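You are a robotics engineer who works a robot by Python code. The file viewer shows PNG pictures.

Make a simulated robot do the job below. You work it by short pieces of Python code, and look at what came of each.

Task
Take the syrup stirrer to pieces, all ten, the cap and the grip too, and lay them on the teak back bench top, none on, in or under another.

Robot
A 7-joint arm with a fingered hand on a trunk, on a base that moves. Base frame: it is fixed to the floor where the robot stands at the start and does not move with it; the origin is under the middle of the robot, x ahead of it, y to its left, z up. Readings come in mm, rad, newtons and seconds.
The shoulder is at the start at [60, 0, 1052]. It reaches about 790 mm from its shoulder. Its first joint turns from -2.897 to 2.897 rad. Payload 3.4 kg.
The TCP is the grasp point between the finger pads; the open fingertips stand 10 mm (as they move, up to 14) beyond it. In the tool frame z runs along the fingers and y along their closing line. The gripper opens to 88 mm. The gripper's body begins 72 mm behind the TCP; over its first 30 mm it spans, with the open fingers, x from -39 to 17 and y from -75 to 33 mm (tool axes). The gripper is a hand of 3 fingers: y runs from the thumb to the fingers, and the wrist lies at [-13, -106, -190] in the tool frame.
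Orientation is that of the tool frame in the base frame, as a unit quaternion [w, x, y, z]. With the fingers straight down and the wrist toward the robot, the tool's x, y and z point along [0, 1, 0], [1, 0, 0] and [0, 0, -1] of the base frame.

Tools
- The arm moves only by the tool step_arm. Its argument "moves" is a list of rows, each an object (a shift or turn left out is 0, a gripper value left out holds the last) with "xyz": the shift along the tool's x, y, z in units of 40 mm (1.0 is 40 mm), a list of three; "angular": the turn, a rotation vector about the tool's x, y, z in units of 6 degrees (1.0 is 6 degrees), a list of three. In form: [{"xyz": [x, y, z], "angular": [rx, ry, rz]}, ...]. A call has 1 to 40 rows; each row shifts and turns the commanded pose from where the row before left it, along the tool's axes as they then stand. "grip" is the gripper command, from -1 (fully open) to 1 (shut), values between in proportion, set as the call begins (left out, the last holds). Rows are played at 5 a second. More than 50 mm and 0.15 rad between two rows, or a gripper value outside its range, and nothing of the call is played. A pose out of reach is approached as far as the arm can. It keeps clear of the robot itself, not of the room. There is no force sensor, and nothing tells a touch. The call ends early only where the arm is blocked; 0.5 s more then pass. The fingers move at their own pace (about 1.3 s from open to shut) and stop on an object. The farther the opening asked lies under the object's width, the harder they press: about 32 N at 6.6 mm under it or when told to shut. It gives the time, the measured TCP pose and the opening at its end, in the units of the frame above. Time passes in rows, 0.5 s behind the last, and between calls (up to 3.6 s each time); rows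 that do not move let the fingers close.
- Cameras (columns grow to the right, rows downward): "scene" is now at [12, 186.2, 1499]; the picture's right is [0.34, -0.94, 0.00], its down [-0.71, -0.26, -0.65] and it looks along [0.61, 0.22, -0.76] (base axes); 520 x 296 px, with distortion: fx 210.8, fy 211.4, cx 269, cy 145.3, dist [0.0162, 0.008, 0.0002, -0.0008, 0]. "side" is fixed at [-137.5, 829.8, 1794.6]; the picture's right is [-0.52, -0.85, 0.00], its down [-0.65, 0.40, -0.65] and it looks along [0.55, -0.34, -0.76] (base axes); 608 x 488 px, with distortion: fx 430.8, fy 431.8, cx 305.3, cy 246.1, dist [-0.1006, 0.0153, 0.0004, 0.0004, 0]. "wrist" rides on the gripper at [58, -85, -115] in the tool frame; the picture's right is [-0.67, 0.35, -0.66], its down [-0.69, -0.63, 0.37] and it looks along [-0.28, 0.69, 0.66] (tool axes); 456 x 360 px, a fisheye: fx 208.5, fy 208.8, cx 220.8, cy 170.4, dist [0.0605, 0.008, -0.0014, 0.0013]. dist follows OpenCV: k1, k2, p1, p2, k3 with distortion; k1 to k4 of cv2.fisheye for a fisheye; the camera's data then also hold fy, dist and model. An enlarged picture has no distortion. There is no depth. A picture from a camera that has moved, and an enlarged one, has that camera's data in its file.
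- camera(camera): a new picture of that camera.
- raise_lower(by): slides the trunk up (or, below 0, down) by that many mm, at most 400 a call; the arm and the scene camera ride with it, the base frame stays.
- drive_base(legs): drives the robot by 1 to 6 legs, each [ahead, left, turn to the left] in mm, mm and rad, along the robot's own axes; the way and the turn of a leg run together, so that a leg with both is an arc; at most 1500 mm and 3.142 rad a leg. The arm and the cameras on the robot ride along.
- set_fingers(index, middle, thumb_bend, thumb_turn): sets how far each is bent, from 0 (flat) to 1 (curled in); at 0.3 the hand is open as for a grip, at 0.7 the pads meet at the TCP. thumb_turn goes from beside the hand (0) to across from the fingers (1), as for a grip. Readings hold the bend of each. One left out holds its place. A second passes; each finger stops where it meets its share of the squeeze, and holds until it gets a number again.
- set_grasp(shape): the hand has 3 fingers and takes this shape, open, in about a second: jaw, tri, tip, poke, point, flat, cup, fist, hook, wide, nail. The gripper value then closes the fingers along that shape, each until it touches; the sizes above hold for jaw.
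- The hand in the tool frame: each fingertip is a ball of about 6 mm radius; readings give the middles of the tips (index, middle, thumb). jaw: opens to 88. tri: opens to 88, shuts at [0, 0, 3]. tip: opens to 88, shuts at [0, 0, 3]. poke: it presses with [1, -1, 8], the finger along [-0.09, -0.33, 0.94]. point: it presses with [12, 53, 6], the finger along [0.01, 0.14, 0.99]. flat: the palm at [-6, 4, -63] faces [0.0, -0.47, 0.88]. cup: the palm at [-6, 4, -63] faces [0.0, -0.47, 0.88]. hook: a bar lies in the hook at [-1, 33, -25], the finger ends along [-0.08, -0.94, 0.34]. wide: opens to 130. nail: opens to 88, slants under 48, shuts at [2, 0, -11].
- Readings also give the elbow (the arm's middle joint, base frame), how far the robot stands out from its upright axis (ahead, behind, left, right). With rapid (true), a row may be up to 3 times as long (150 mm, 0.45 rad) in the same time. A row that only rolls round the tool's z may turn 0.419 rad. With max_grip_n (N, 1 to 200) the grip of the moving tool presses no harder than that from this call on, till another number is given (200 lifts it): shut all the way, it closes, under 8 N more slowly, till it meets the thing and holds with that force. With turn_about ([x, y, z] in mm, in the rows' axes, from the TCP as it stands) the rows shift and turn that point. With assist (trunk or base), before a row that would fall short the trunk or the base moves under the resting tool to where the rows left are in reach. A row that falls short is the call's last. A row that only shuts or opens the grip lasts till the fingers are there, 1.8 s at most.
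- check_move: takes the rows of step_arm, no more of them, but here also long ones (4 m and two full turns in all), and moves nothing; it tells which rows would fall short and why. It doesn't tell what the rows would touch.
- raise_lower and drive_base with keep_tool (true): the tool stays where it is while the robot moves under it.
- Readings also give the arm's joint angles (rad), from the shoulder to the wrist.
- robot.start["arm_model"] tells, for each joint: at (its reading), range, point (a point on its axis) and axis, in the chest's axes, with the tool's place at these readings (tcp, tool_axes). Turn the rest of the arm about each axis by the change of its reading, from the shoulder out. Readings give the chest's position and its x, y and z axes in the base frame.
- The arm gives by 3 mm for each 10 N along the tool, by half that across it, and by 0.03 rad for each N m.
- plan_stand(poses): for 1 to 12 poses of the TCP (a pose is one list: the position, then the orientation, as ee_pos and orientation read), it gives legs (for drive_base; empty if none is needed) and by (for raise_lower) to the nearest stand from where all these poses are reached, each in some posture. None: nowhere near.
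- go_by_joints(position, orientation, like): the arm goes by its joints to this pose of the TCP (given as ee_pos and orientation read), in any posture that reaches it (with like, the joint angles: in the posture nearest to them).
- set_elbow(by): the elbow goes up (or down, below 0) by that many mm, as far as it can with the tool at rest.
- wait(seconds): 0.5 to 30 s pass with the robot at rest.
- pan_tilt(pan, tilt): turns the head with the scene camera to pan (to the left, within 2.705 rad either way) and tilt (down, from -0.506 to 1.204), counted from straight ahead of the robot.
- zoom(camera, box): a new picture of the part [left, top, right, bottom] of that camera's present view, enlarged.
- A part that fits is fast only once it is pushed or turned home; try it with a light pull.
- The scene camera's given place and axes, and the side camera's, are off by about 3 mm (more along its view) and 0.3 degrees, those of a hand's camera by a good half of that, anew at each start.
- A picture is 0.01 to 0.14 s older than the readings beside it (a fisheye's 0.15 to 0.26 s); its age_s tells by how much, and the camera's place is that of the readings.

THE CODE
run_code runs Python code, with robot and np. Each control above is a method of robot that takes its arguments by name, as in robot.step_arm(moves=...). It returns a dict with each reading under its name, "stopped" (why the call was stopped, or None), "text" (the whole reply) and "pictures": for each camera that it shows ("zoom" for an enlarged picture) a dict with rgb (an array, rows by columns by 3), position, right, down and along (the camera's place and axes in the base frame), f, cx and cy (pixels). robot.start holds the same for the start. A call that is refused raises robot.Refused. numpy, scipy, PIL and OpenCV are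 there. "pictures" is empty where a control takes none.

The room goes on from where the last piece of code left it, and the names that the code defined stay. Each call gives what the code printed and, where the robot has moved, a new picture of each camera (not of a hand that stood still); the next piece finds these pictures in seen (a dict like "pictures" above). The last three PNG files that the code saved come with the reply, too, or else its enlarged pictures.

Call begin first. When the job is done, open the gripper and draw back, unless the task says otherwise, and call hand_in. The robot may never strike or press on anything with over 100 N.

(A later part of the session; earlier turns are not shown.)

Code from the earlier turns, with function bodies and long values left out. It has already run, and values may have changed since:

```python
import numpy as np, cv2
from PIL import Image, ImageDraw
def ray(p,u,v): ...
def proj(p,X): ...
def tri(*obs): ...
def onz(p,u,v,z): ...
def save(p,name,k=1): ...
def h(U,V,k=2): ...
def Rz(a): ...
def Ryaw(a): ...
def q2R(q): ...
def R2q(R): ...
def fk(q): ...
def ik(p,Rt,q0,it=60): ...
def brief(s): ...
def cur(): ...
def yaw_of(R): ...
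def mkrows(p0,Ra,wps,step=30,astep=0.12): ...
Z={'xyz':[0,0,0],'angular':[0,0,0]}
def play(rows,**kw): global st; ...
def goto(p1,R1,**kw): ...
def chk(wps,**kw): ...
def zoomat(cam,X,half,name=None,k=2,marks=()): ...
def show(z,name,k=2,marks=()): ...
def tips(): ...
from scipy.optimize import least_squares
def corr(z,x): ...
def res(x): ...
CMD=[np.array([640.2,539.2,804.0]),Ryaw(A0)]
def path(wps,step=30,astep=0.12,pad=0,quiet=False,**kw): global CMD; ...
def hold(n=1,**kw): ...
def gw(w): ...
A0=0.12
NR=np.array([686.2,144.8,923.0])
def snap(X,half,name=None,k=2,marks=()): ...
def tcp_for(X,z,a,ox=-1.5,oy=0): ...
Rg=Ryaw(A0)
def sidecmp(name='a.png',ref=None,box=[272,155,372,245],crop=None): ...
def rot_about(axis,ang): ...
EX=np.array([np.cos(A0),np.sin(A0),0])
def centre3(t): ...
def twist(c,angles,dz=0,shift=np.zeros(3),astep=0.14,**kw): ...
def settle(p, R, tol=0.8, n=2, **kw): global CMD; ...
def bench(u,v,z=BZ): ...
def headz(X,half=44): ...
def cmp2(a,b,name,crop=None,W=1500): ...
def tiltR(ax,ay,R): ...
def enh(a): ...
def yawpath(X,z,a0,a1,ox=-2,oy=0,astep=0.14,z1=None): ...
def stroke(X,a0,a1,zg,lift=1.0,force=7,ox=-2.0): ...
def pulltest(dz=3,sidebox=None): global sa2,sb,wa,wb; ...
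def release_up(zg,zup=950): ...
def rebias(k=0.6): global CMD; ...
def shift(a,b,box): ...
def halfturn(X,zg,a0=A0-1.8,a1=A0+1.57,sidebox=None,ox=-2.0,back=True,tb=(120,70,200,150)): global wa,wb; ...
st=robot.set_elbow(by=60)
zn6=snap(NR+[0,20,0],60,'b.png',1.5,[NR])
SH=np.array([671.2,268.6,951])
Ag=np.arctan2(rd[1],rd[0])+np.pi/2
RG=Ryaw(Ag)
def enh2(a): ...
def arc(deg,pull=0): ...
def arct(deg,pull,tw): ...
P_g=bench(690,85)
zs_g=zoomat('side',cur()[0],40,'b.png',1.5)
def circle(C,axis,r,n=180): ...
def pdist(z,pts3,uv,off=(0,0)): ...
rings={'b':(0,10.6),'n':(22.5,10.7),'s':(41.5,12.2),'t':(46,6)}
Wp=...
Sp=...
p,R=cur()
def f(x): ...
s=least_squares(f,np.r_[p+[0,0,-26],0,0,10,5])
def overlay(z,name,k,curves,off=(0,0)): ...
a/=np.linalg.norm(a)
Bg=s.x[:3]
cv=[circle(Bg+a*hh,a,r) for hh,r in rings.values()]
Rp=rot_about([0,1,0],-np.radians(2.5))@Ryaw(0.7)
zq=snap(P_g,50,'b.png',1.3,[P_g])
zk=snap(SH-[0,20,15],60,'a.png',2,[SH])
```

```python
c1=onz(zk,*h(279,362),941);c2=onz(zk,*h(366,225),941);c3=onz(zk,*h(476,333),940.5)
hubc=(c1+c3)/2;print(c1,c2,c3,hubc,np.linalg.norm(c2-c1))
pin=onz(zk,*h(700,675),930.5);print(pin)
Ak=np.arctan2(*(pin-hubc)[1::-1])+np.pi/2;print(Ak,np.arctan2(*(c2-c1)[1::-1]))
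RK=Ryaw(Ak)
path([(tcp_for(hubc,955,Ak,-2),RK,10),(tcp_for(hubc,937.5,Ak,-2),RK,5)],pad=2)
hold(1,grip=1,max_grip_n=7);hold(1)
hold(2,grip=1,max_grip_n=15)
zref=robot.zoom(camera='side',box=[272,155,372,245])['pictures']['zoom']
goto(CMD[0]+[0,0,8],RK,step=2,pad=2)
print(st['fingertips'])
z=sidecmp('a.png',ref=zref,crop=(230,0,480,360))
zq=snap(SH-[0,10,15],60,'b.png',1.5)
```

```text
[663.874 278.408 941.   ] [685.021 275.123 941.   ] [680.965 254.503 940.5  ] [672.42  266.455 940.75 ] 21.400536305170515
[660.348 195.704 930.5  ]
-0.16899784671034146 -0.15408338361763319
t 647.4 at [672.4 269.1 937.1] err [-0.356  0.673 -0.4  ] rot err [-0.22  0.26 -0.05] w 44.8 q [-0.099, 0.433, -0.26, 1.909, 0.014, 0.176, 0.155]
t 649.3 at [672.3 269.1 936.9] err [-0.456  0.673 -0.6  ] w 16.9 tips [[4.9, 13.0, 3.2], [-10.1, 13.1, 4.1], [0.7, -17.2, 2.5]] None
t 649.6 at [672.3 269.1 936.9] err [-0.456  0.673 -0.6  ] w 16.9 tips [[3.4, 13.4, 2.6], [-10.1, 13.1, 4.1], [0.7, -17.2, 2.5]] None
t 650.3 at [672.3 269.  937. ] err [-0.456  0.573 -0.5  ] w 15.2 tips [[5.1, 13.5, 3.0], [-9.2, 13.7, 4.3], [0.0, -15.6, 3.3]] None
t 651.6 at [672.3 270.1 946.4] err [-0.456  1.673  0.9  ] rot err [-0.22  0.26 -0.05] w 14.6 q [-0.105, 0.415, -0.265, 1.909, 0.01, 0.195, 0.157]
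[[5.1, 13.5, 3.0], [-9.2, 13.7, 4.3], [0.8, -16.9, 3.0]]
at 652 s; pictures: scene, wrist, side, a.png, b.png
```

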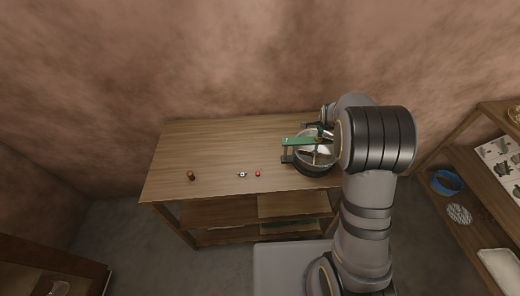

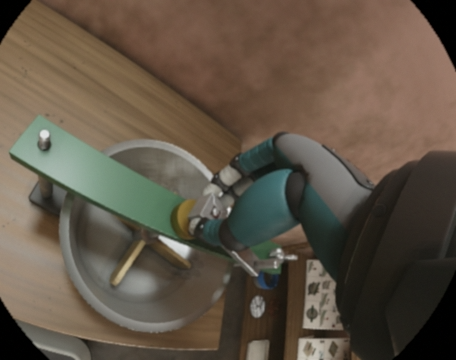

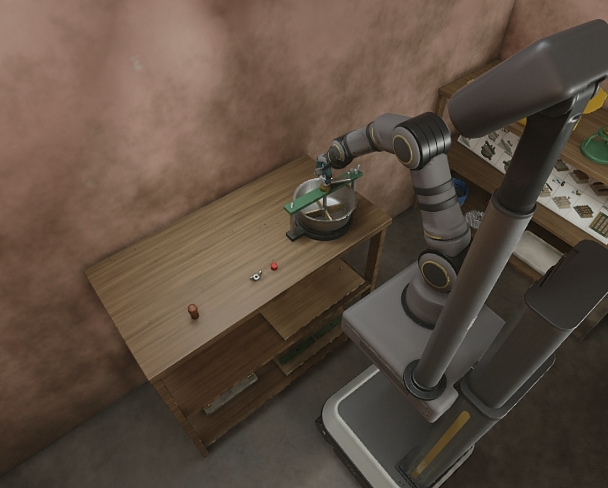

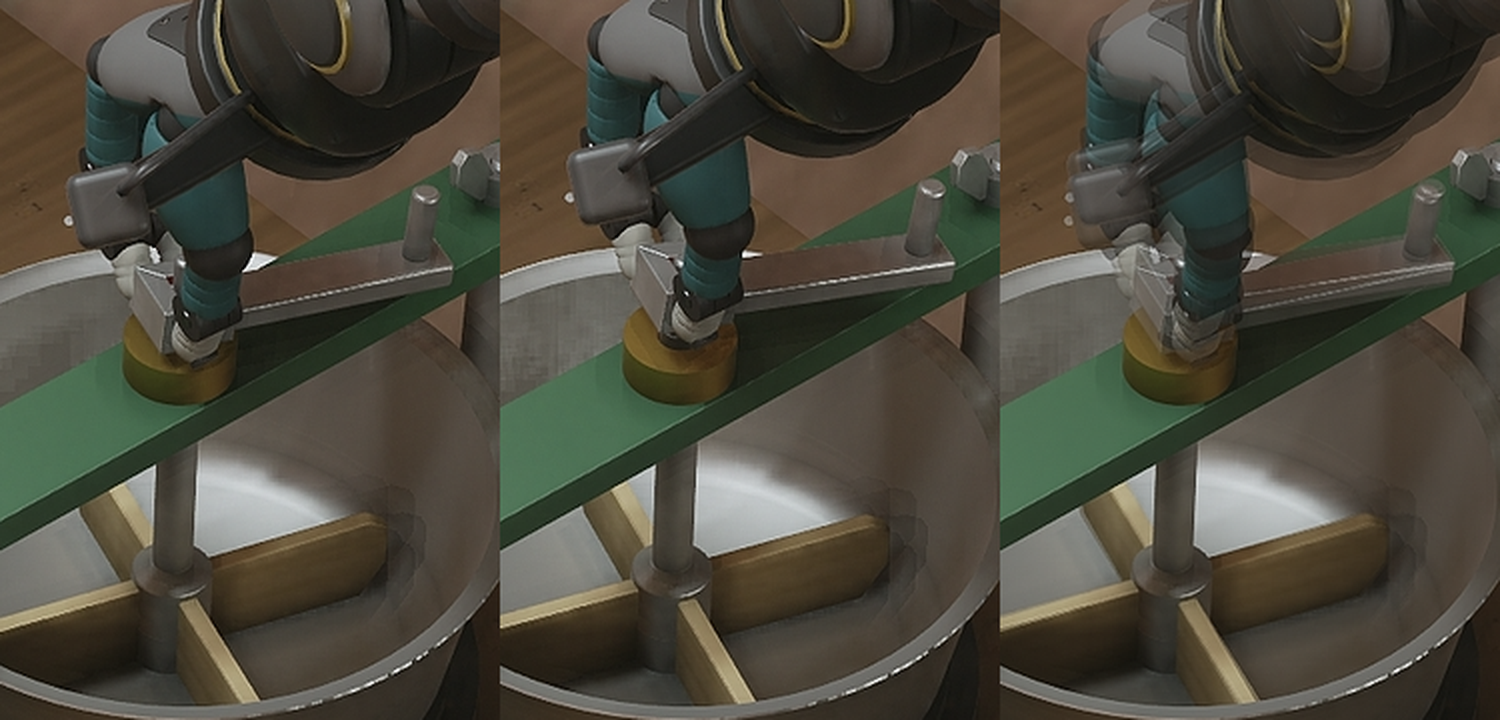

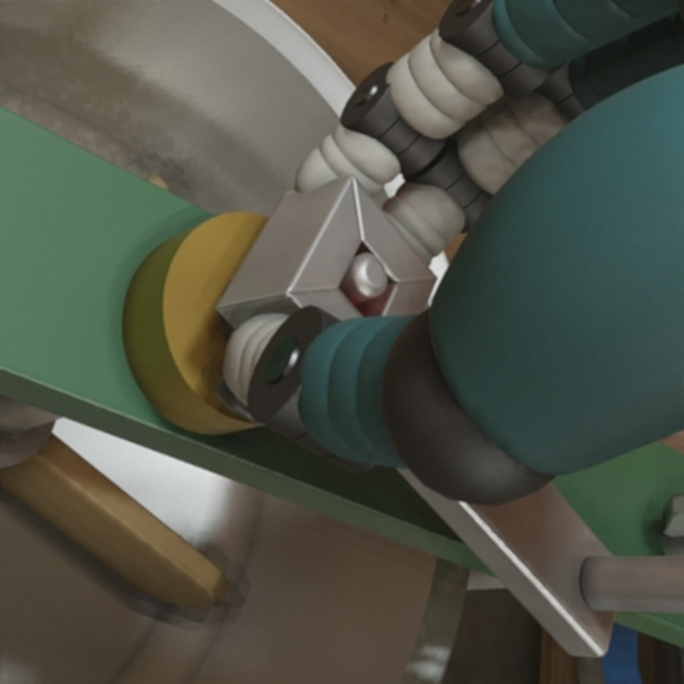

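```python
hold(2,grip=1,max_grip_n=22)
goto(CMD[0]+[0,0,20],RK,step=3)
goto(CMD[0]+[0,0,25],RK,step=8,pad=2)
print(st['fingertips'])
zs_k=zoomat('side',cur()[0]+[0,-20,-10],45,'a.png',1.5)
zq=snap(cur()[0]+[0,-25,-10],70,'b.png',1.5)
```

```text
t 652.2 at [672.3 270.1 946.5] err [-0.456  1.673  1.   ] w 14.0 tips [[5.1, 13.5, 3.0], [-8.0, 13.0, 4.8], [0.8, -16.9, 3.0]] None
t 653.9 at [671.3 267.9 966.9] err [-1.456 -0.527  1.4  ] rot err [-0.22  0.26 -0.05] w 13.7 q [-0.117, 0.37, -0.278, 1.895, 0.0, 0.253, 0.159]
t 655.4 at [673.1 270.1 991.9] err [0.344 1.673 1.4  ] rot err [-0.22  0.26 -0.05] w 13.7 q [-0.127, 0.321, -0.29, 1.873, -0.012, 0.325, 0.162]
[[5.1, 13.5, 3.0], [-8.0, 13.0, 4.8], [0.8, -16.9, 3.0]]
at 655 s; pictures: scene, wrist, side, a.png, b.png
```

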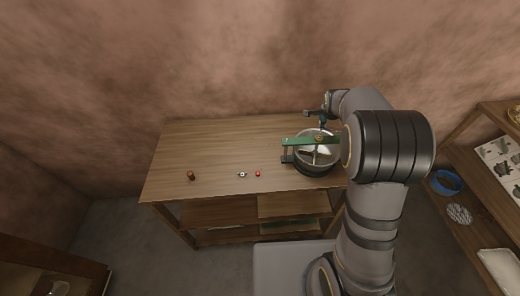

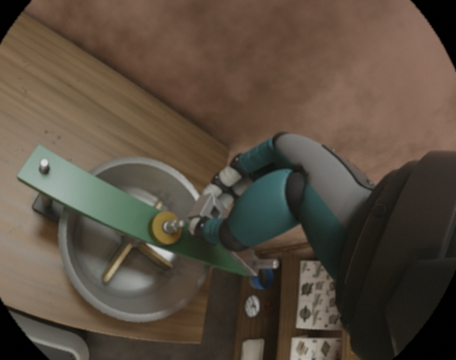

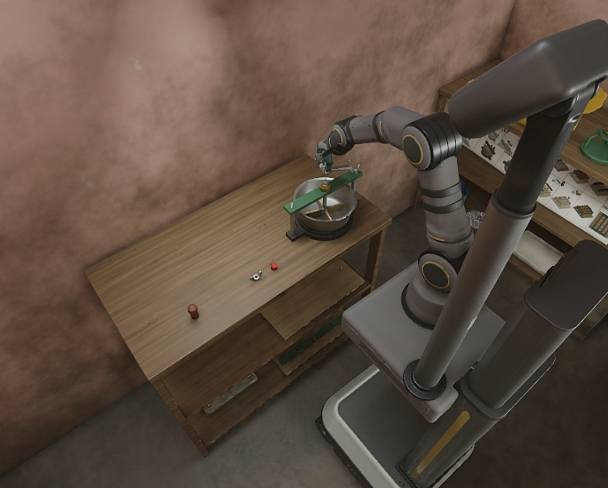

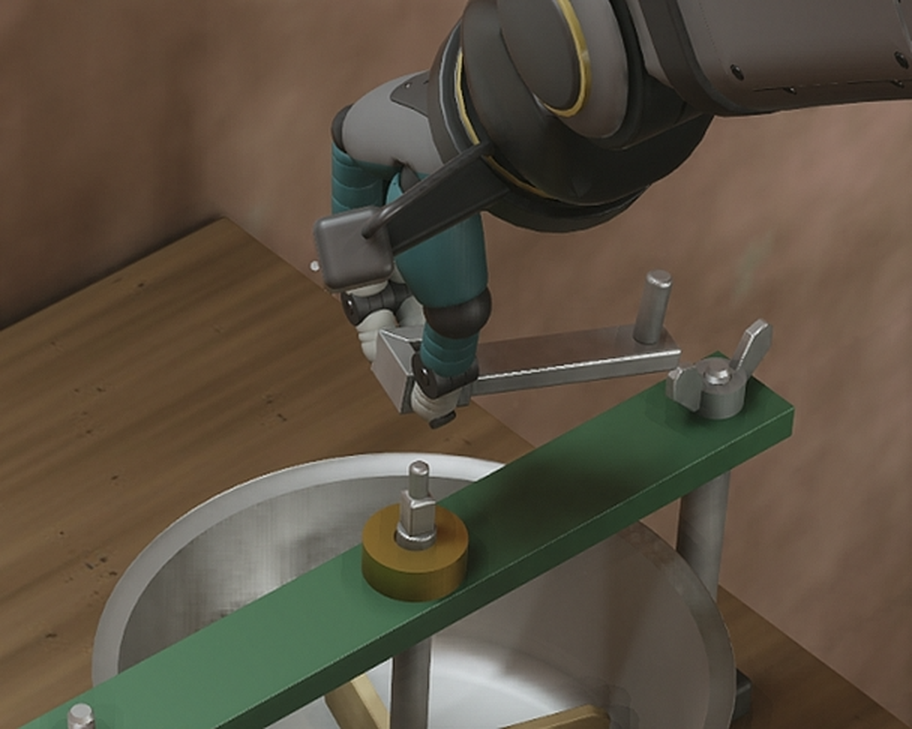

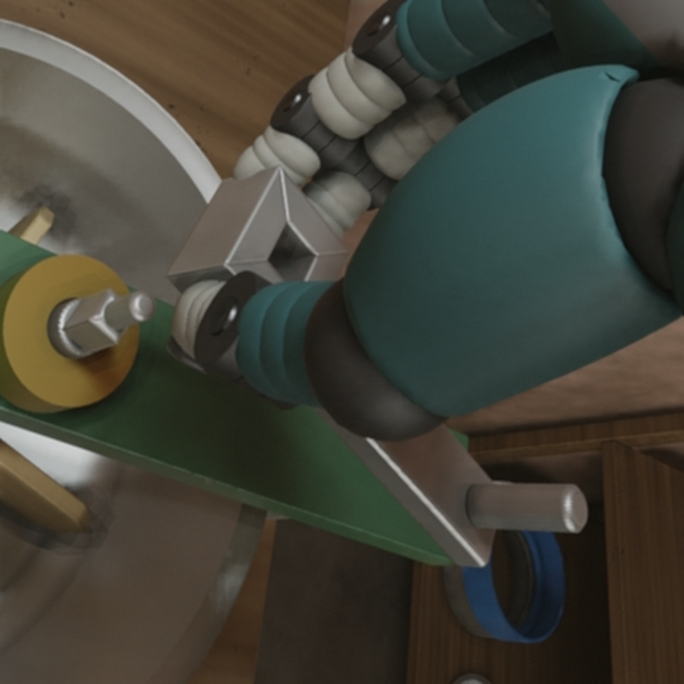

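```python
P_k=bench(520,150)
RKl=rot_about(EX,-np.radians(7))@Rg
print('arm dir',RKl@np.array([-np.cos(np.radians(7)),0,np.sin(np.radians(7))]))
path([(np.r_[P_k[:2],995],RKl),(P_k+[0,0,60],RKl),(P_k+[0,0,24],RKl,10)],step=20,pad=3);rebias()
print(st['fingertips'])
zs_k=zoomat('side',cur()[0]+[0,-20,-10],45,'a.png',1.5)
zq=snap(cur()[0]+[0,-25,-10],70,'b.png',1.5)
```

```text
arm dir [ 0.12  -0.993  0.   ]
t 662.5 at [636.4 611.5 803.8] err [ 0.85   0.238 -1.2  ] rot err [ 0.02 -0.06  0.03] w 14.1 q [-0.963, 1.086, -0.463, 1.379, -0.365, 0.34, 1.087]
[[7.0, 13.4, 2.1], [-9.8, 13.7, 3.8], [1.5, -15.3, 1.6]]
at 663 s; pictures: scene, wrist, side, a.png, b.png
```

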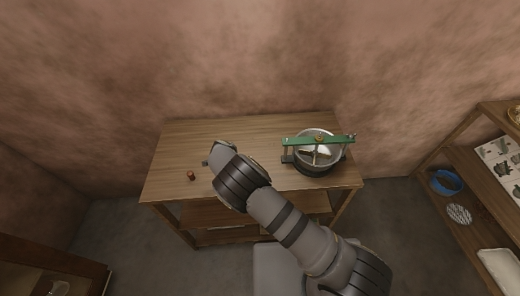

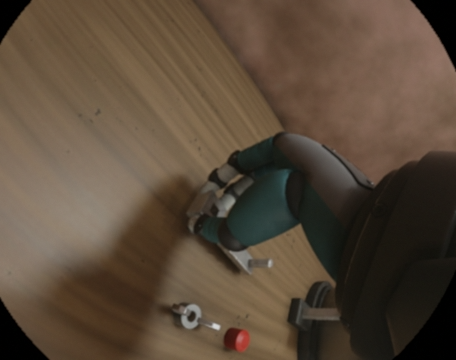

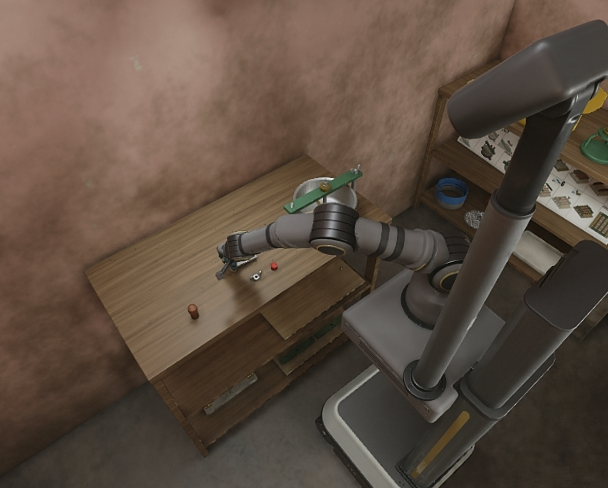

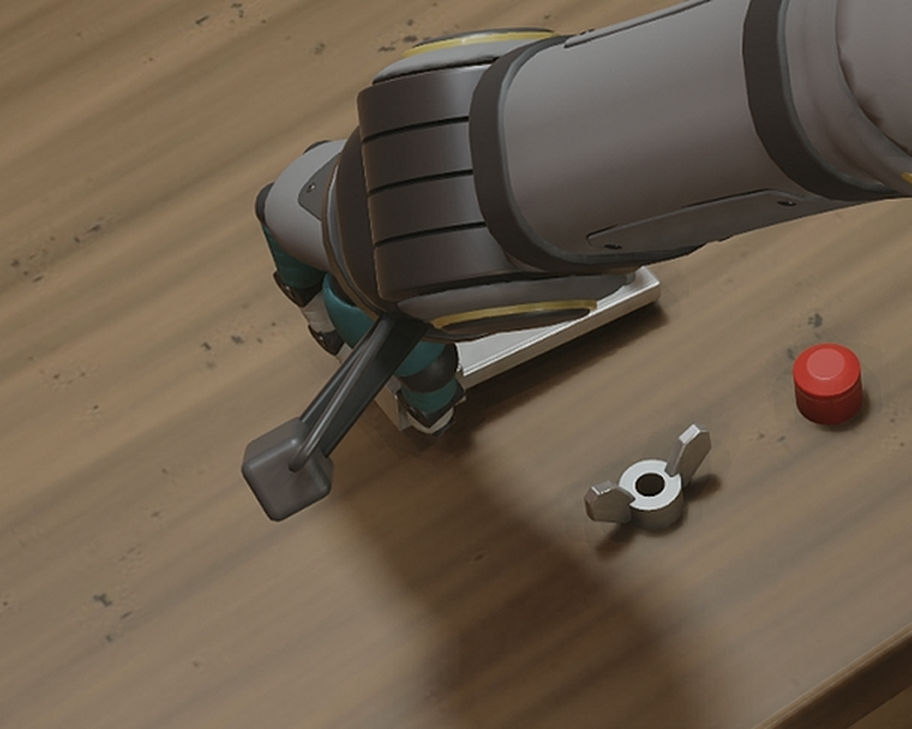

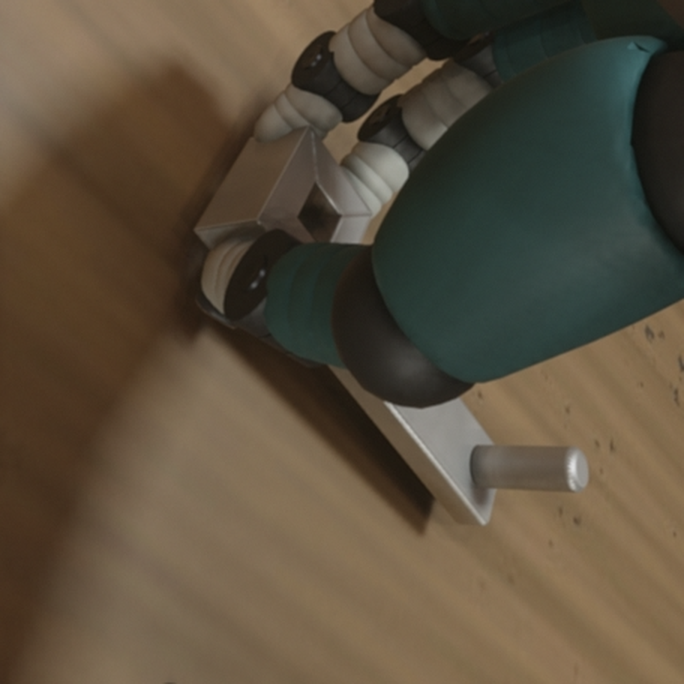

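```python
goto(P_k+[0,0,11.5],RKl,step=2.5,pad=2)
hold(1,grip=1,max_grip_n=5)
hold(1,grip=gw(42));hold(1)
goto(P_k+[0,0,70],RKl,step=15,pad=2)
zq=snap(P_k+[0,-30,0],70,'a.png',1.3,[P_k])
path([(P_k+[0,0,220],Rg),(np.r_[NR[:2],1000],Rg),(tcp_for(NR,950,A0,-2),Rg,15)],pad=3);rebias()
zn7=snap(NR,45,'b.png',1.5,[NR])
print(st['elbow'])
```

```text
t 664.1 at [634.  611.6 794.6] err [-1.55   0.338  2.1  ] rot err [-0.47 -0.1  -0.04] w 14.1 q [-0.97, 1.121, -0.469, 1.361, -0.363, 0.337, 1.101]
t 665.0 at [633.9 611.5 794.6] err [-1.65   0.238  2.1  ] w 15.4 tips [[4.5, 13.0, 3.2], [-10.5, 12.5, 3.2], [0.2, -16.2, 2.9]] None
t 666.3 at [633.9 611.5 794.7] err [-1.65   0.238  2.2  ] w 40.8 tips [[5.5, 26.0, 2.7], [-8.9, 27.0, 2.7], [-0.3, -28.3, 3.0]] None
t 666.6 at [633.9 611.5 794.7] err [-1.65   0.238  2.2  ] w 41.8 tips [[5.3, 26.5, 2.2], [-9.3, 28.0, 2.8], [-0.3, -28.3, 3.0]] None
t 668.0 at [635.2 611.  853.7] err [-0.35  -0.262  2.7  ] rot err [-0.47 -0.1  -0.04] w 41.8 q [-0.962, 0.953, -0.45, 1.424, -0.368, 0.415, 1.019]
t 674.3 at [687.8 147.8 951.8] err [1.839 1.014 1.8  ] rot err [-0.24 -0.1   0.1 ] w 41.2 q [0.625, 0.548, 0.178, 1.667, 0.539, 0.41, -0.956]
[329.2, 206.4, 1301.1]
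at 674 s; pictures: scene, wrist, side, a.png, b.png
```

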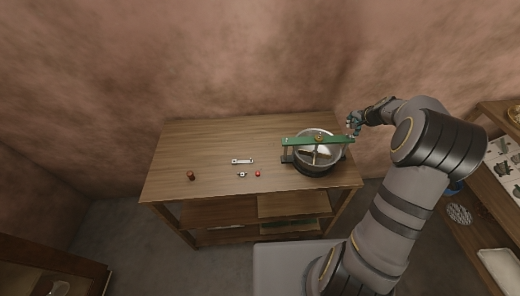

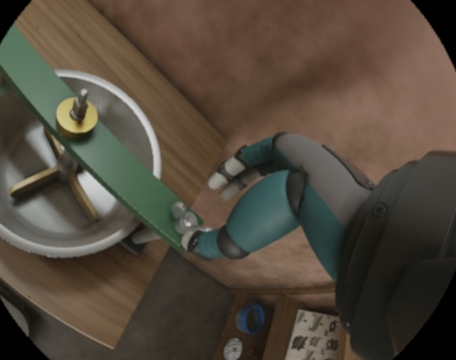

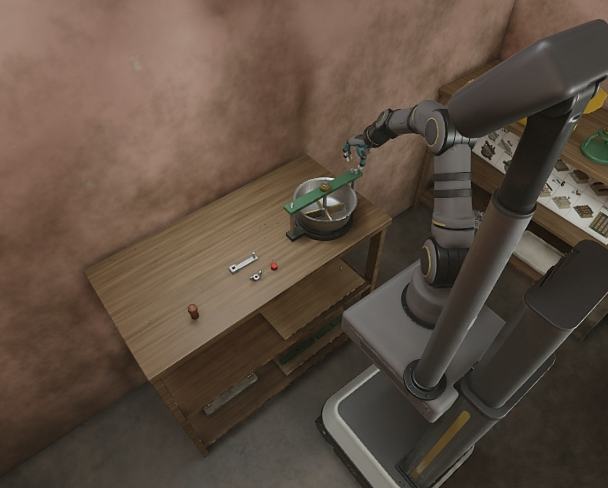

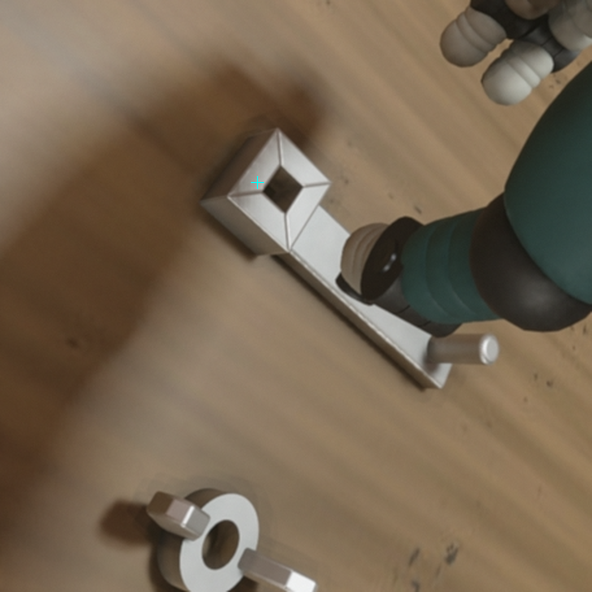

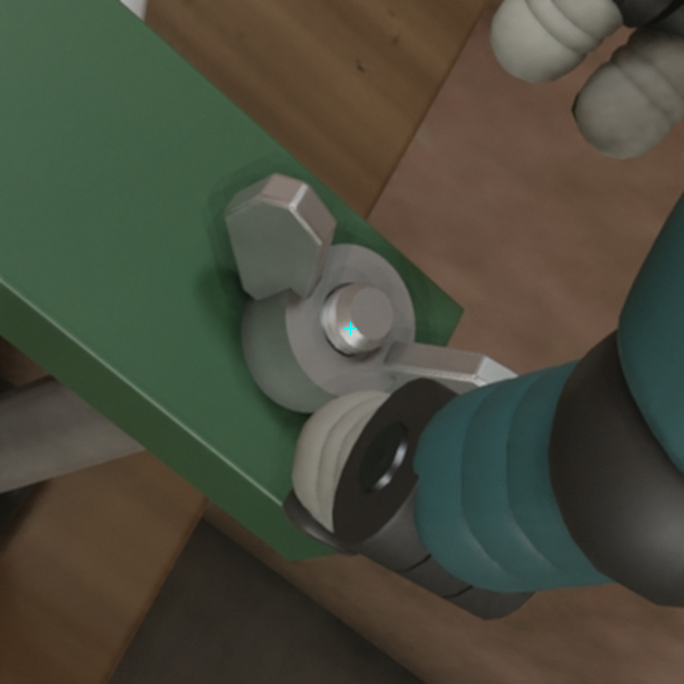

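```python
s1=onz(zn7,*h(371,313,1.5),925.3);s2=onz(zn6,*h(445,368,1.5),925.3);print(s1,s2,tri((zn7,*h(371,313,1.5)),(zn6,*h(445,368,1.5))))
NR=np.r_[(s1[:2]+s2[:2]+NR[:2])/3,925];print(NR)
chk([(tcp_for(NR,923,A0,-2),Rg)]+yawpath(NR,923,A0,A0+1.57,astep=0.3))
chk([(tcp_for(NR,923,A0,-2),Rg)]+yawpath(NR,923,A0,A0-1.9,astep=0.3))
```

```text
[688.205 144.716 925.3  ] [685.615 146.867 925.3  ] (array([680.161, 149.454, 938.173]), [0.1, 0.1])
[686.673 145.461 925.   ]
would fall short: row 7 (row 7: the arm is stretched; short by 1.0 mm and 0.052 rad; no clear posture reaches the last pose from here; it does with the base 100.0 mm ahead and 0.0 to the left; it does with the tool turned by [-0.157, -0.209, 0.0] rad about the base axes; with assist the robot looks for a place from which the rows are in reach)
fingertips at the last pose, as now bent (base frame): [[676.0, 171.0, 920.0], [690.0, 173.0, 920.0], [687.0, 117.0, 920.0]]
every row is in reach
fingertips at the last pose, as now bent (base frame): [[687.0, 117.0, 920.0], [673.0, 120.0, 920.0], [693.0, 172.0, 920.0]]
at 674 s; pictures: scene, wrist, side
```

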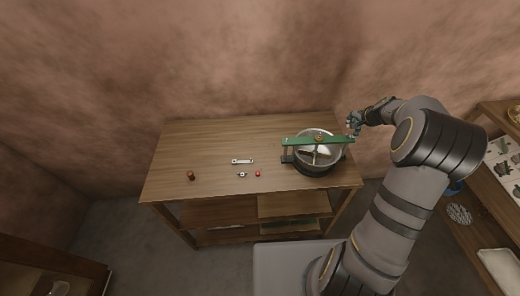

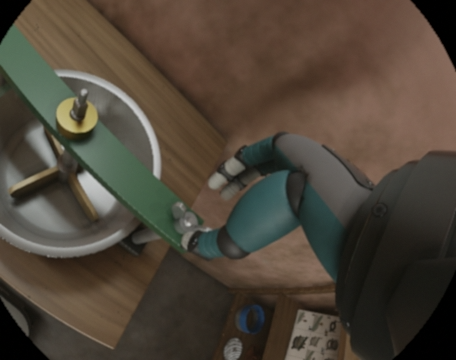

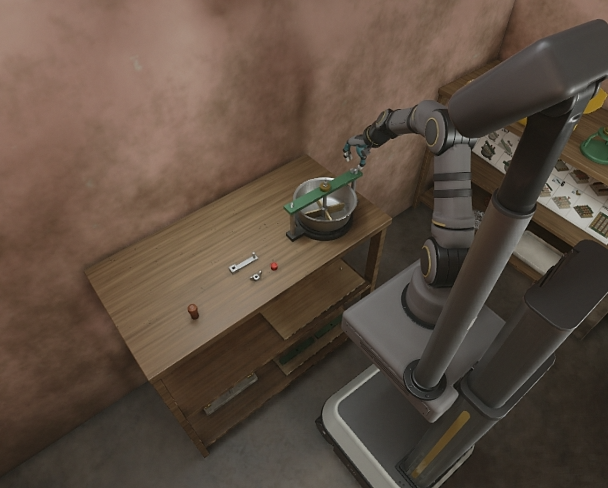

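```python
chk([(tcp_for(NR,923,A0,-2),Rg)]+yawpath(NR,923,A0,A0+1.15,astep=0.3))
chk([(tcp_for(NR,950,A0,-2),Rg)]+yawpath(NR,950,A0,A0-2.15,astep=0.3))
SB2=[322,140,392,200]
hold(1,grip=gw(36))
path([(tcp_for(NR,931,A0,-2),Rg,10),(tcp_for(NR,922.3,A0,-2),Rg,3)],pad=2)
hold(1,grip=1,max_grip_n=8);hold(1)
c,rad=centre3(st['fingertips']);print(c,rad)
wa=robot.zoom(camera='wrist',box=[160,165,250,255])['pictures']['zoom']
path(yawpath(NR,922.3,A0,A0+1.12,-2,astep=0.06),astep=0.149,pad=2)
print(st['fingertips'])
wb=robot.zoom(camera='wrist',box=[160,165,250,255])['pictures']['zoom']
cmp2(wa,wb,'a.png')
sb=robot.zoom(camera='side',box=SB2)['pictures']['zoom'];save(sb,'b.png',1.5)
```

```text
every row is in reach
fingertips at the last pose, as now bent (base frame): [[687.0, 173.0, 920.0], [700.0, 169.0, 920.0], [675.0, 119.0, 920.0]]
every row is in reach
fingertips at the last pose, as now bent (base frame): [[680.0, 118.0, 947.0], [667.0, 124.0, 947.0], [700.0, 169.0, 947.0]]
t 675.1 at [687.8 147.9 951.8] err [0.736 0.506 0.72 ] w 34.9 tips [[4.8, 22.2, 2.8], [-9.3, 23.7, 3.1], [-0.6, -20.3, 1.9]] None
t 676.8 at [686.3 146.9 923.3] err [-0.134 -0.547  1.   ] rot err [-0.16 -0.01 -0.07] w 36.1 q [0.663, 0.609, 0.225, 1.684, 0.567, 0.339, -1.021]
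t 678.7 at [686.6 147.9 923.5] err [0.166 0.453 1.2  ] w 9.8 tips [[5.5, 8.7, 3.1], [-8.5, 11.0, 4.5], [1.3, -11.6, 2.1]] None
t 679.1 at [686.8 147.9 923.4] err [0.366 0.453 1.1  ] w 9.6 tips [[5.5, 8.7, 3.1], [-8.5, 11.0, 4.5], [1.3, -11.6, 2.1]] None
[-3.134 -0.098] 12.327109471197154
t 683.5 at [682.9 146.3 922.7] err [-1.882  0.189  0.4  ] rot err [ 0.23 -0.04  0.09] w 10.1 q [0.764, 1.047, 0.393, 0.963, 0.321, 1.262, -1.798]
[[4.5, 7.6, 1.6], [-9.3, 9.5, 3.0], [1.0, -10.3, 2.2]]
at 683 s; pictures: scene, wrist, side, a.png, b.png
```

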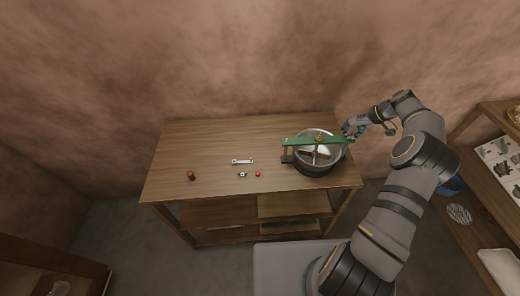

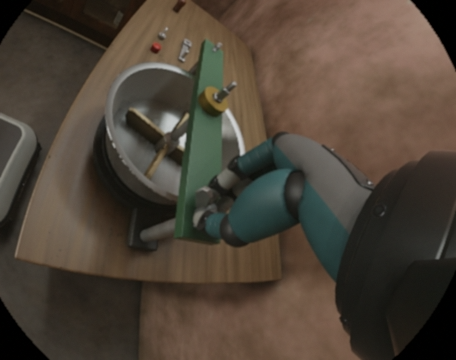

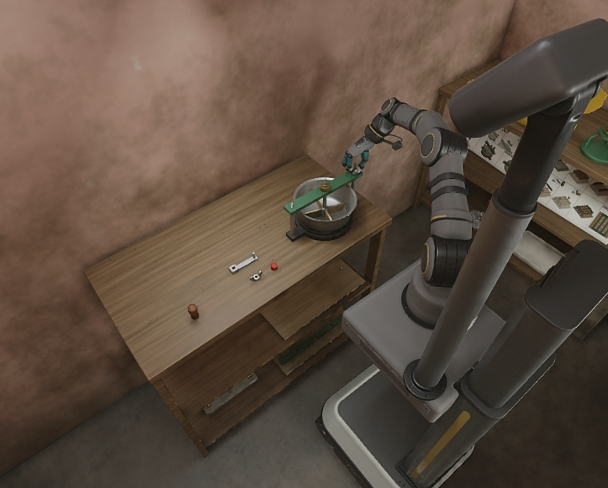

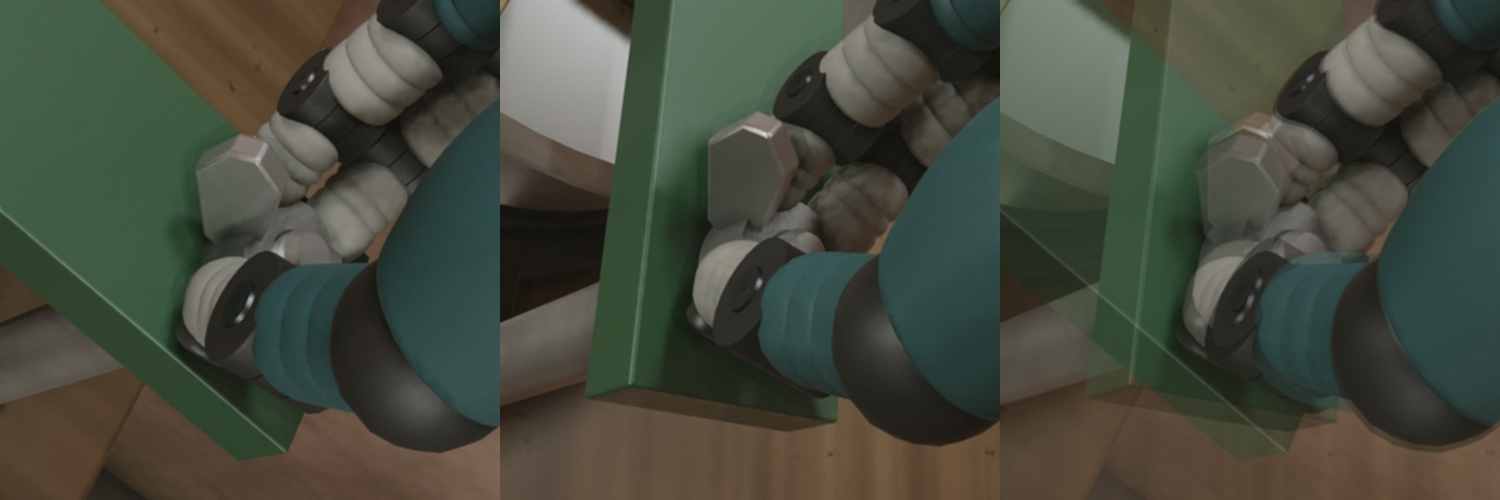

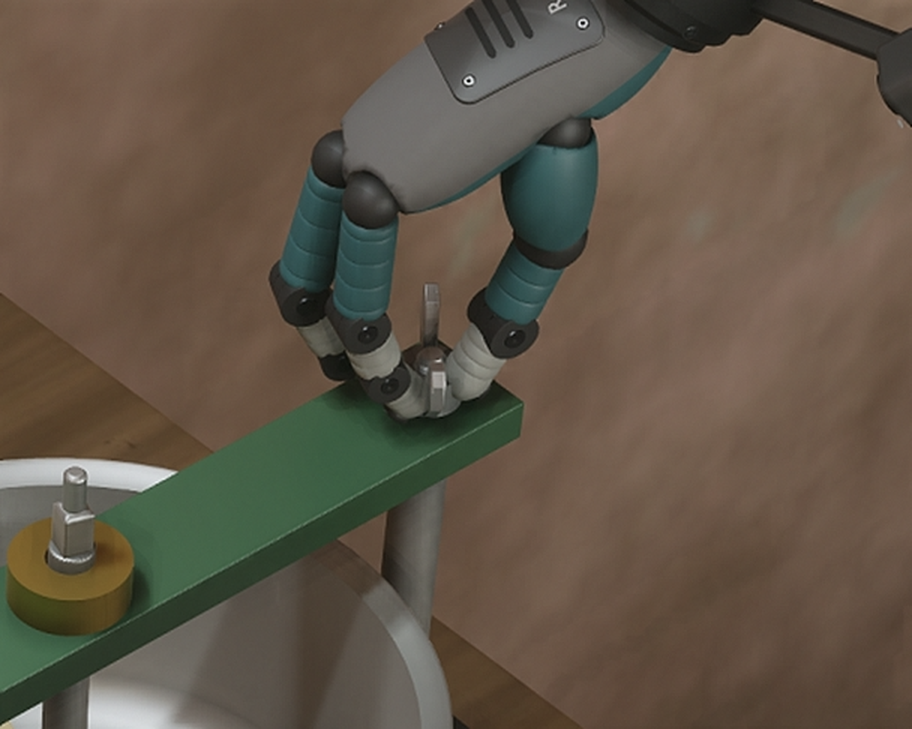

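```python
SIDES=[sb]
def halfturn2(X,zg,a0,a1,sidebox,ox=-2.0,lift=0.5):
    play([Z],grip=gw(36))
    goto(np.r_[CMD[0][:2],zg+27],CMD[1],step=10,quiet=True)
    am=(a0+a1)/2
    path(yawpath(X,zg+27,yaw_of(CMD[1]),am,ox),astep=0.149,pad=2,quiet=True);rebias(0.4)
    path(yawpath(X,zg+27,am,a0,ox)+[(tcp_for(X,zg+8,a0,ox),Ryaw(a0),10)],astep=0.149,pad=1,quiet=True);rebias(0.3)
    path([(tcp_for(X,zg,a0,ox),Ryaw(a0),3)],pad=2,quiet=True)
    e0=cur()[0]-CMD[0]
    play([Z],grip=1,max_grip_n=7);play([Z])
    c,rad=centre3(st['fingertips'])
    if not(10.5<rad<15.5) or abs(c[0]+2)>5 or st['stopped']:
        print('odd grasp',c,rad,st['fingertips']);return 'odd'
    path(yawpath(X,zg,a0,a1,ox,astep=0.1,z1=zg+lift),astep=0.149,pad=2,quiet=True)
    if st['stopped']: return 'stopped'
    SIDES.append(robot.zoom(camera='side',box=sidebox)['pictures']['zoom'])
    print('t %.0f'%st['time_s'],'e0',e0,'c',c,round(rad,1),'end err',cur()[0]-CMD[0],'elbow',st['elbow'],'q',st['joint angles'])
    return 'on'
zg=922.2
for i in range(4):
    r=halfturn2(NR,zg,A0-2.08,A0+1.12,SB2);zg+=0.52
    if r!='on': break
print(r,zg)
save(np.hstack([s['rgb'][170:310,240:340] for s in SIDES[-5:]]),'b.png',3)
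```

```text
t 703 e0 [0.176 0.698 1.3  ] c [-2.363  1.223] 12.8 end err [-0.382 -1.111 -0.1  ] elbow [370.5, 130.7, 1188.1] q [0.871, 1.101, 0.632, 0.96, 0.094, 1.241, -1.698]
t 722 e0 [ 1.076 -0.102 -0.62 ] c [-2.499  2.83 ] 12.6 end err [-0.482 -1.911 -1.42 ] elbow [364.3, 110.8, 1175.5] q [0.963, 1.18, 0.874, 0.96, -0.157, 1.241, -1.593]
t 742 e0 [ 1.976 -0.002 -0.84 ] c [-3.773  1.339] 13.0 end err [ 0.718 -1.911 -0.84 ] elbow [359.5, 105.4, 1159.6] q [1.005, 1.246, 1.021, 0.942, -0.309, 1.267, -1.531]
t 761 e0 [ 1.076 -0.802 -1.36 ] c [-1.851  1.452] 13.2 end err [ 0.318 -2.111 -1.46 ] elbow [354.5, 94.4, 1151.3] q [1.047, 1.307, 1.159, 0.96, -0.463, 1.283, -1.468]
on 924.28
at 761 s; pictures: scene, wrist, side, b.png
```

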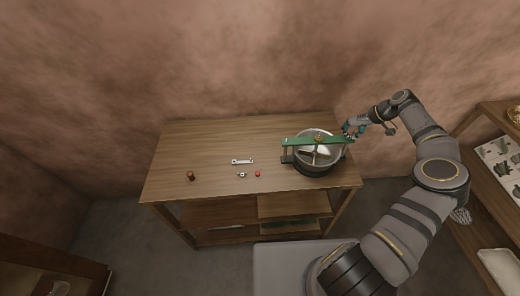

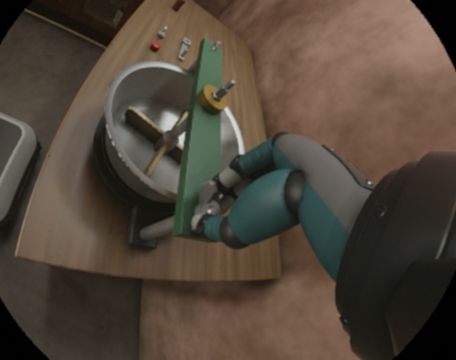

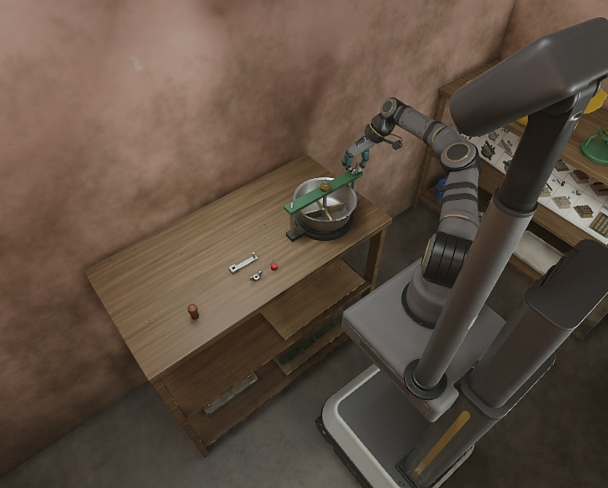

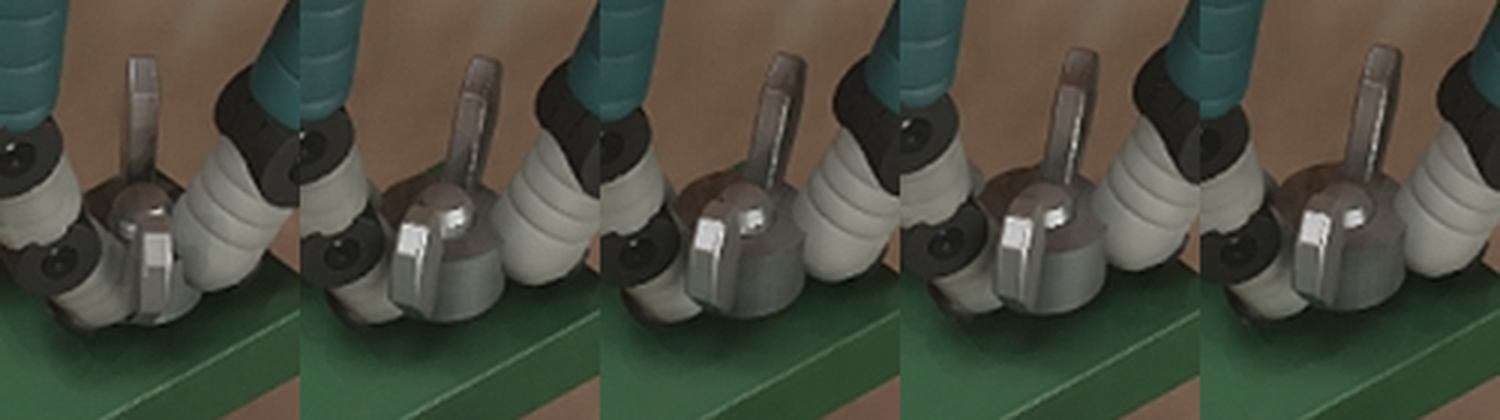

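```python
for i in range(5):
    r=halfturn2(NR,zg,A0-2.08,A0+1.12,SB2);zg+=0.52
    if r!='on': break
print(r,zg)
save(np.hstack([s['rgb'][160:310,240:340] for s in SIDES[-6:]]),'b.png',2.5)
```

```text
t 780 e0 [0.376 0.598 0.42 ] c [-1.788  1.767] 13.0 end err [-0.682 -2.111  0.42 ] elbow [354.9, 91.3, 1140.5] q [1.065, 1.353, 1.251, 0.955, -0.562, 1.307, -1.435]
t 800 e0 [ 0.576 -0.602 -1.1  ] c [-3.794 -0.396] 13.1 end err [ 0.218 -2.211 -1.   ] elbow [355.2, 87.4, 1136.7] q [1.07, 1.386, 1.314, 0.948, -0.627, 1.332, -1.407]
t 819 e0 [ 1.176  0.098 -0.42 ] c [-2.513  1.63 ] 12.6 end err [ 0.618 -2.111  0.38 ] elbow [353.3, 89.3, 1129.6] q [1.08, 1.426, 1.382, 0.955, -0.712, 1.339, -1.379]
t 838 e0 [-0.324 -0.002  0.86 ] c [-1.873  1.693] 13.0 end err [-0.582 -1.311 -0.04 ] elbow [353.3, 86.6, 1125.3] q [1.086, 1.436, 1.422, 0.96, -0.752, 1.358, -1.356]
t 858 e0 [ 1.176 -0.102 -0.36 ] c [-1.44   1.427] 13.2 end err [-0.582 -2.611  1.64 ] elbow [351.9, 90.1, 1119.3] q [1.089, 1.449, 1.44, 0.955, -0.763, 1.367, -1.363]
on 926.8799999999999
at 858 s; pictures: scene, wrist, side, b.png
```

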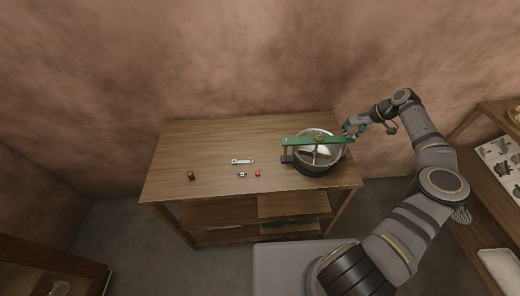

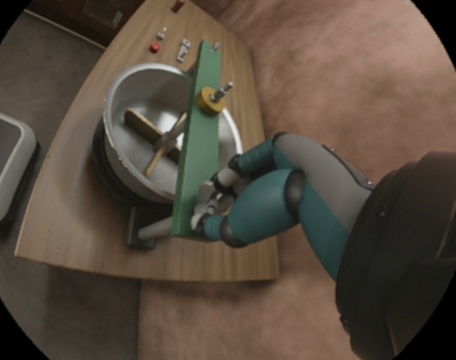

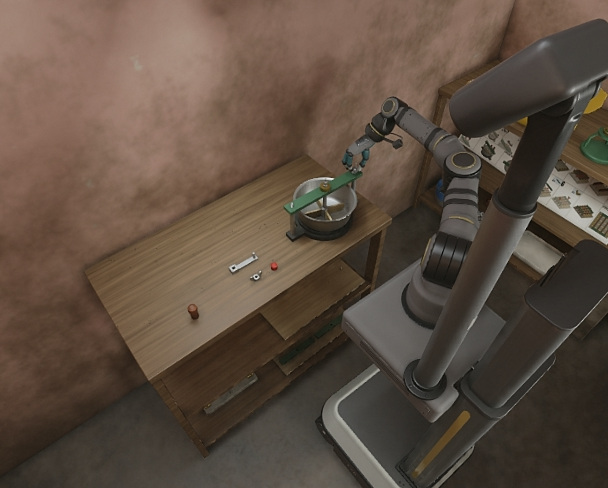

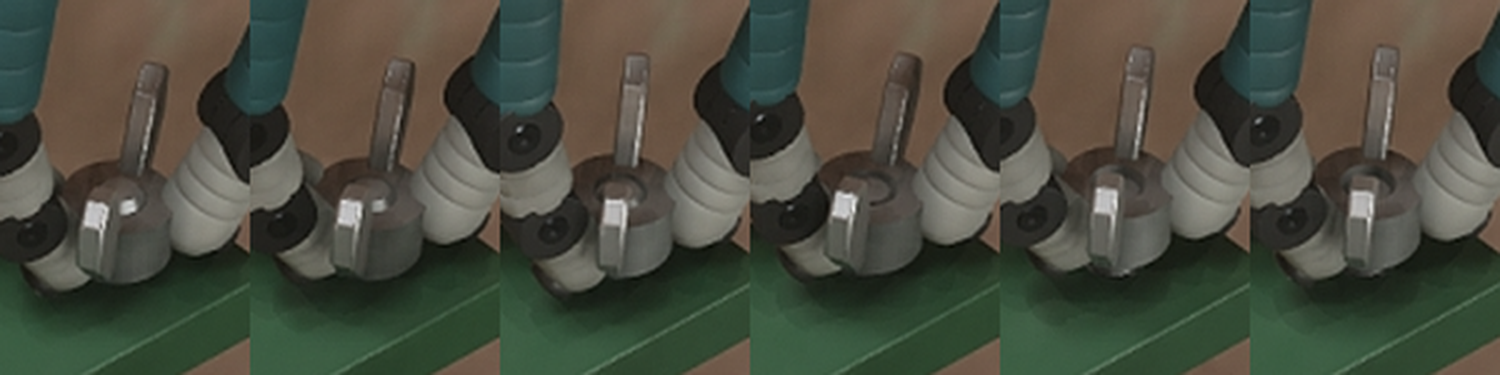

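```python
r=halfturn2(NR,926.3,A0-2.08,A0+1.12,SB2,lift=4)
print(r,st['fingertips'])
save(np.hstack([s['rgb'][140:310,240:340] for s in SIDES[-4:]]),'b.png',3.5)
wb=robot.zoom(camera='wrist',box=[160,165,250,255])['pictures']['zoom'];save(wb,'a.png',1.5)
```

```text
t 877 e0 [-0.624 -0.602 -0.8  ] c [-2.733  0.787] 13.1 end err [ 0.018  0.089 -2.3  ] elbow [355.0, 87.7, 1120.8] q [1.08, 1.438, 1.435, 0.946, -0.756, 1.374, -1.36]
on [[5.4, 9.7, 4.0], [-9.1, 11.3, 4.0], [1.1, -13.5, 2.3]]
at 877 s; pictures: scene, wrist, side, b.png, a.png
```

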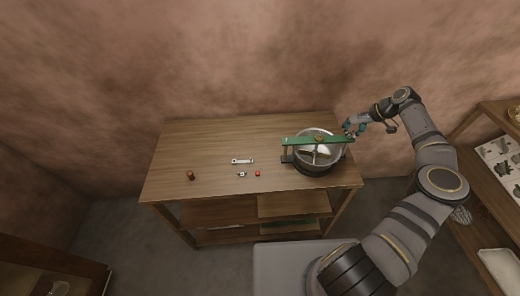

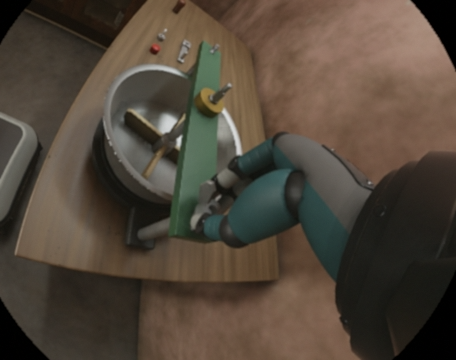

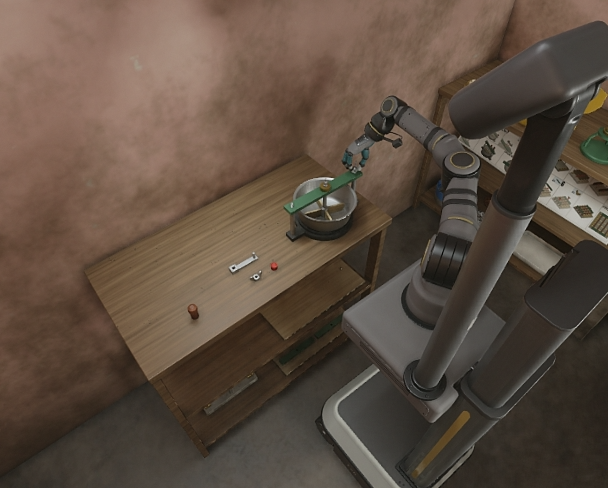

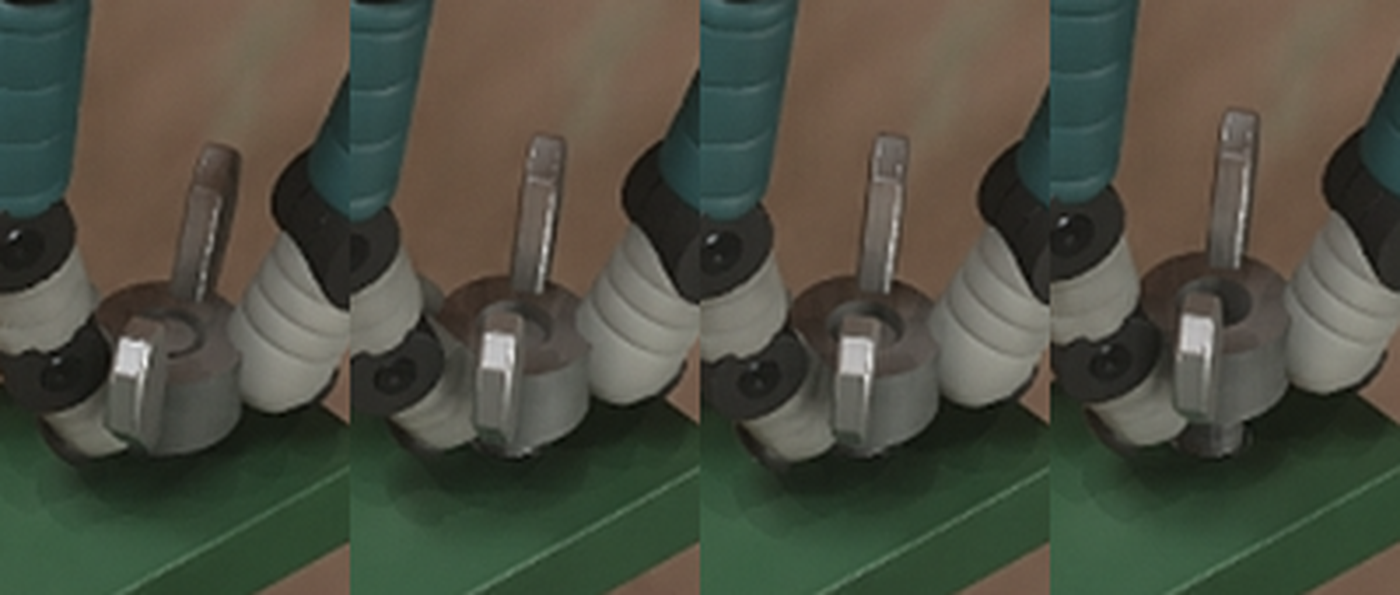

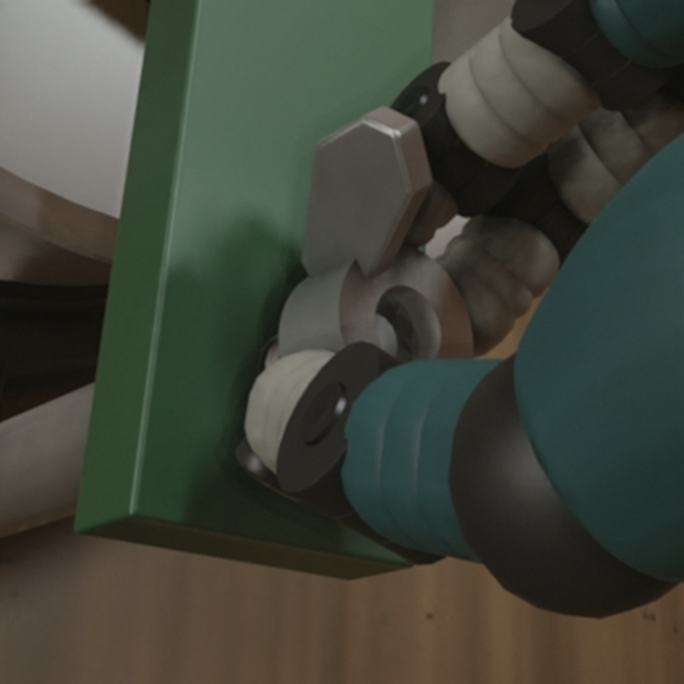

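```python
a=yaw_of(CMD[1])
path(yawpath(NR,930.3,a,a-0.6,-2,astep=0.06,z1=940),astep=0.149,pad=1)
print(st['fingertips'])
goto(CMD[0]+[0,0,25],CMD[1],step=6,pad=2)
print(st['fingertips'])
zq=snap(cur()[0]-[0,0,20],45,'a.png',1.5)
sb=robot.zoom(camera='side',box=SB2)['pictures']['zoom'];save(sb,'b.png',1.5)
```

```text
t 879.3 at [686.1 146.5 939.6] err [ 0.621 -0.565 -0.4  ] rot err [-0.1   0.05  0.1 ] w 10.8 q [1.326, 1.274, 1.372, 1.424, -0.869, 0.878, -0.654]
[[4.8, 11.3, 3.2], [-10.3, 11.8, 3.1], [-0.1, -12.0, 1.9]]
t 881.2 at [687.1 146.  963.9] err [ 1.621 -1.065 -1.1  ] rot err [-0.2   0.1   0.25] w 11.1 q [1.325, 1.234, 1.401, 1.403, -0.836, 0.923, -0.651]
[[4.8, 11.3, 3.2], [-10.3, 11.8, 3.1], [-0.1, -12.0, 1.9]]
at 881 s; pictures: scene, wrist, side, a.png, b.png
```

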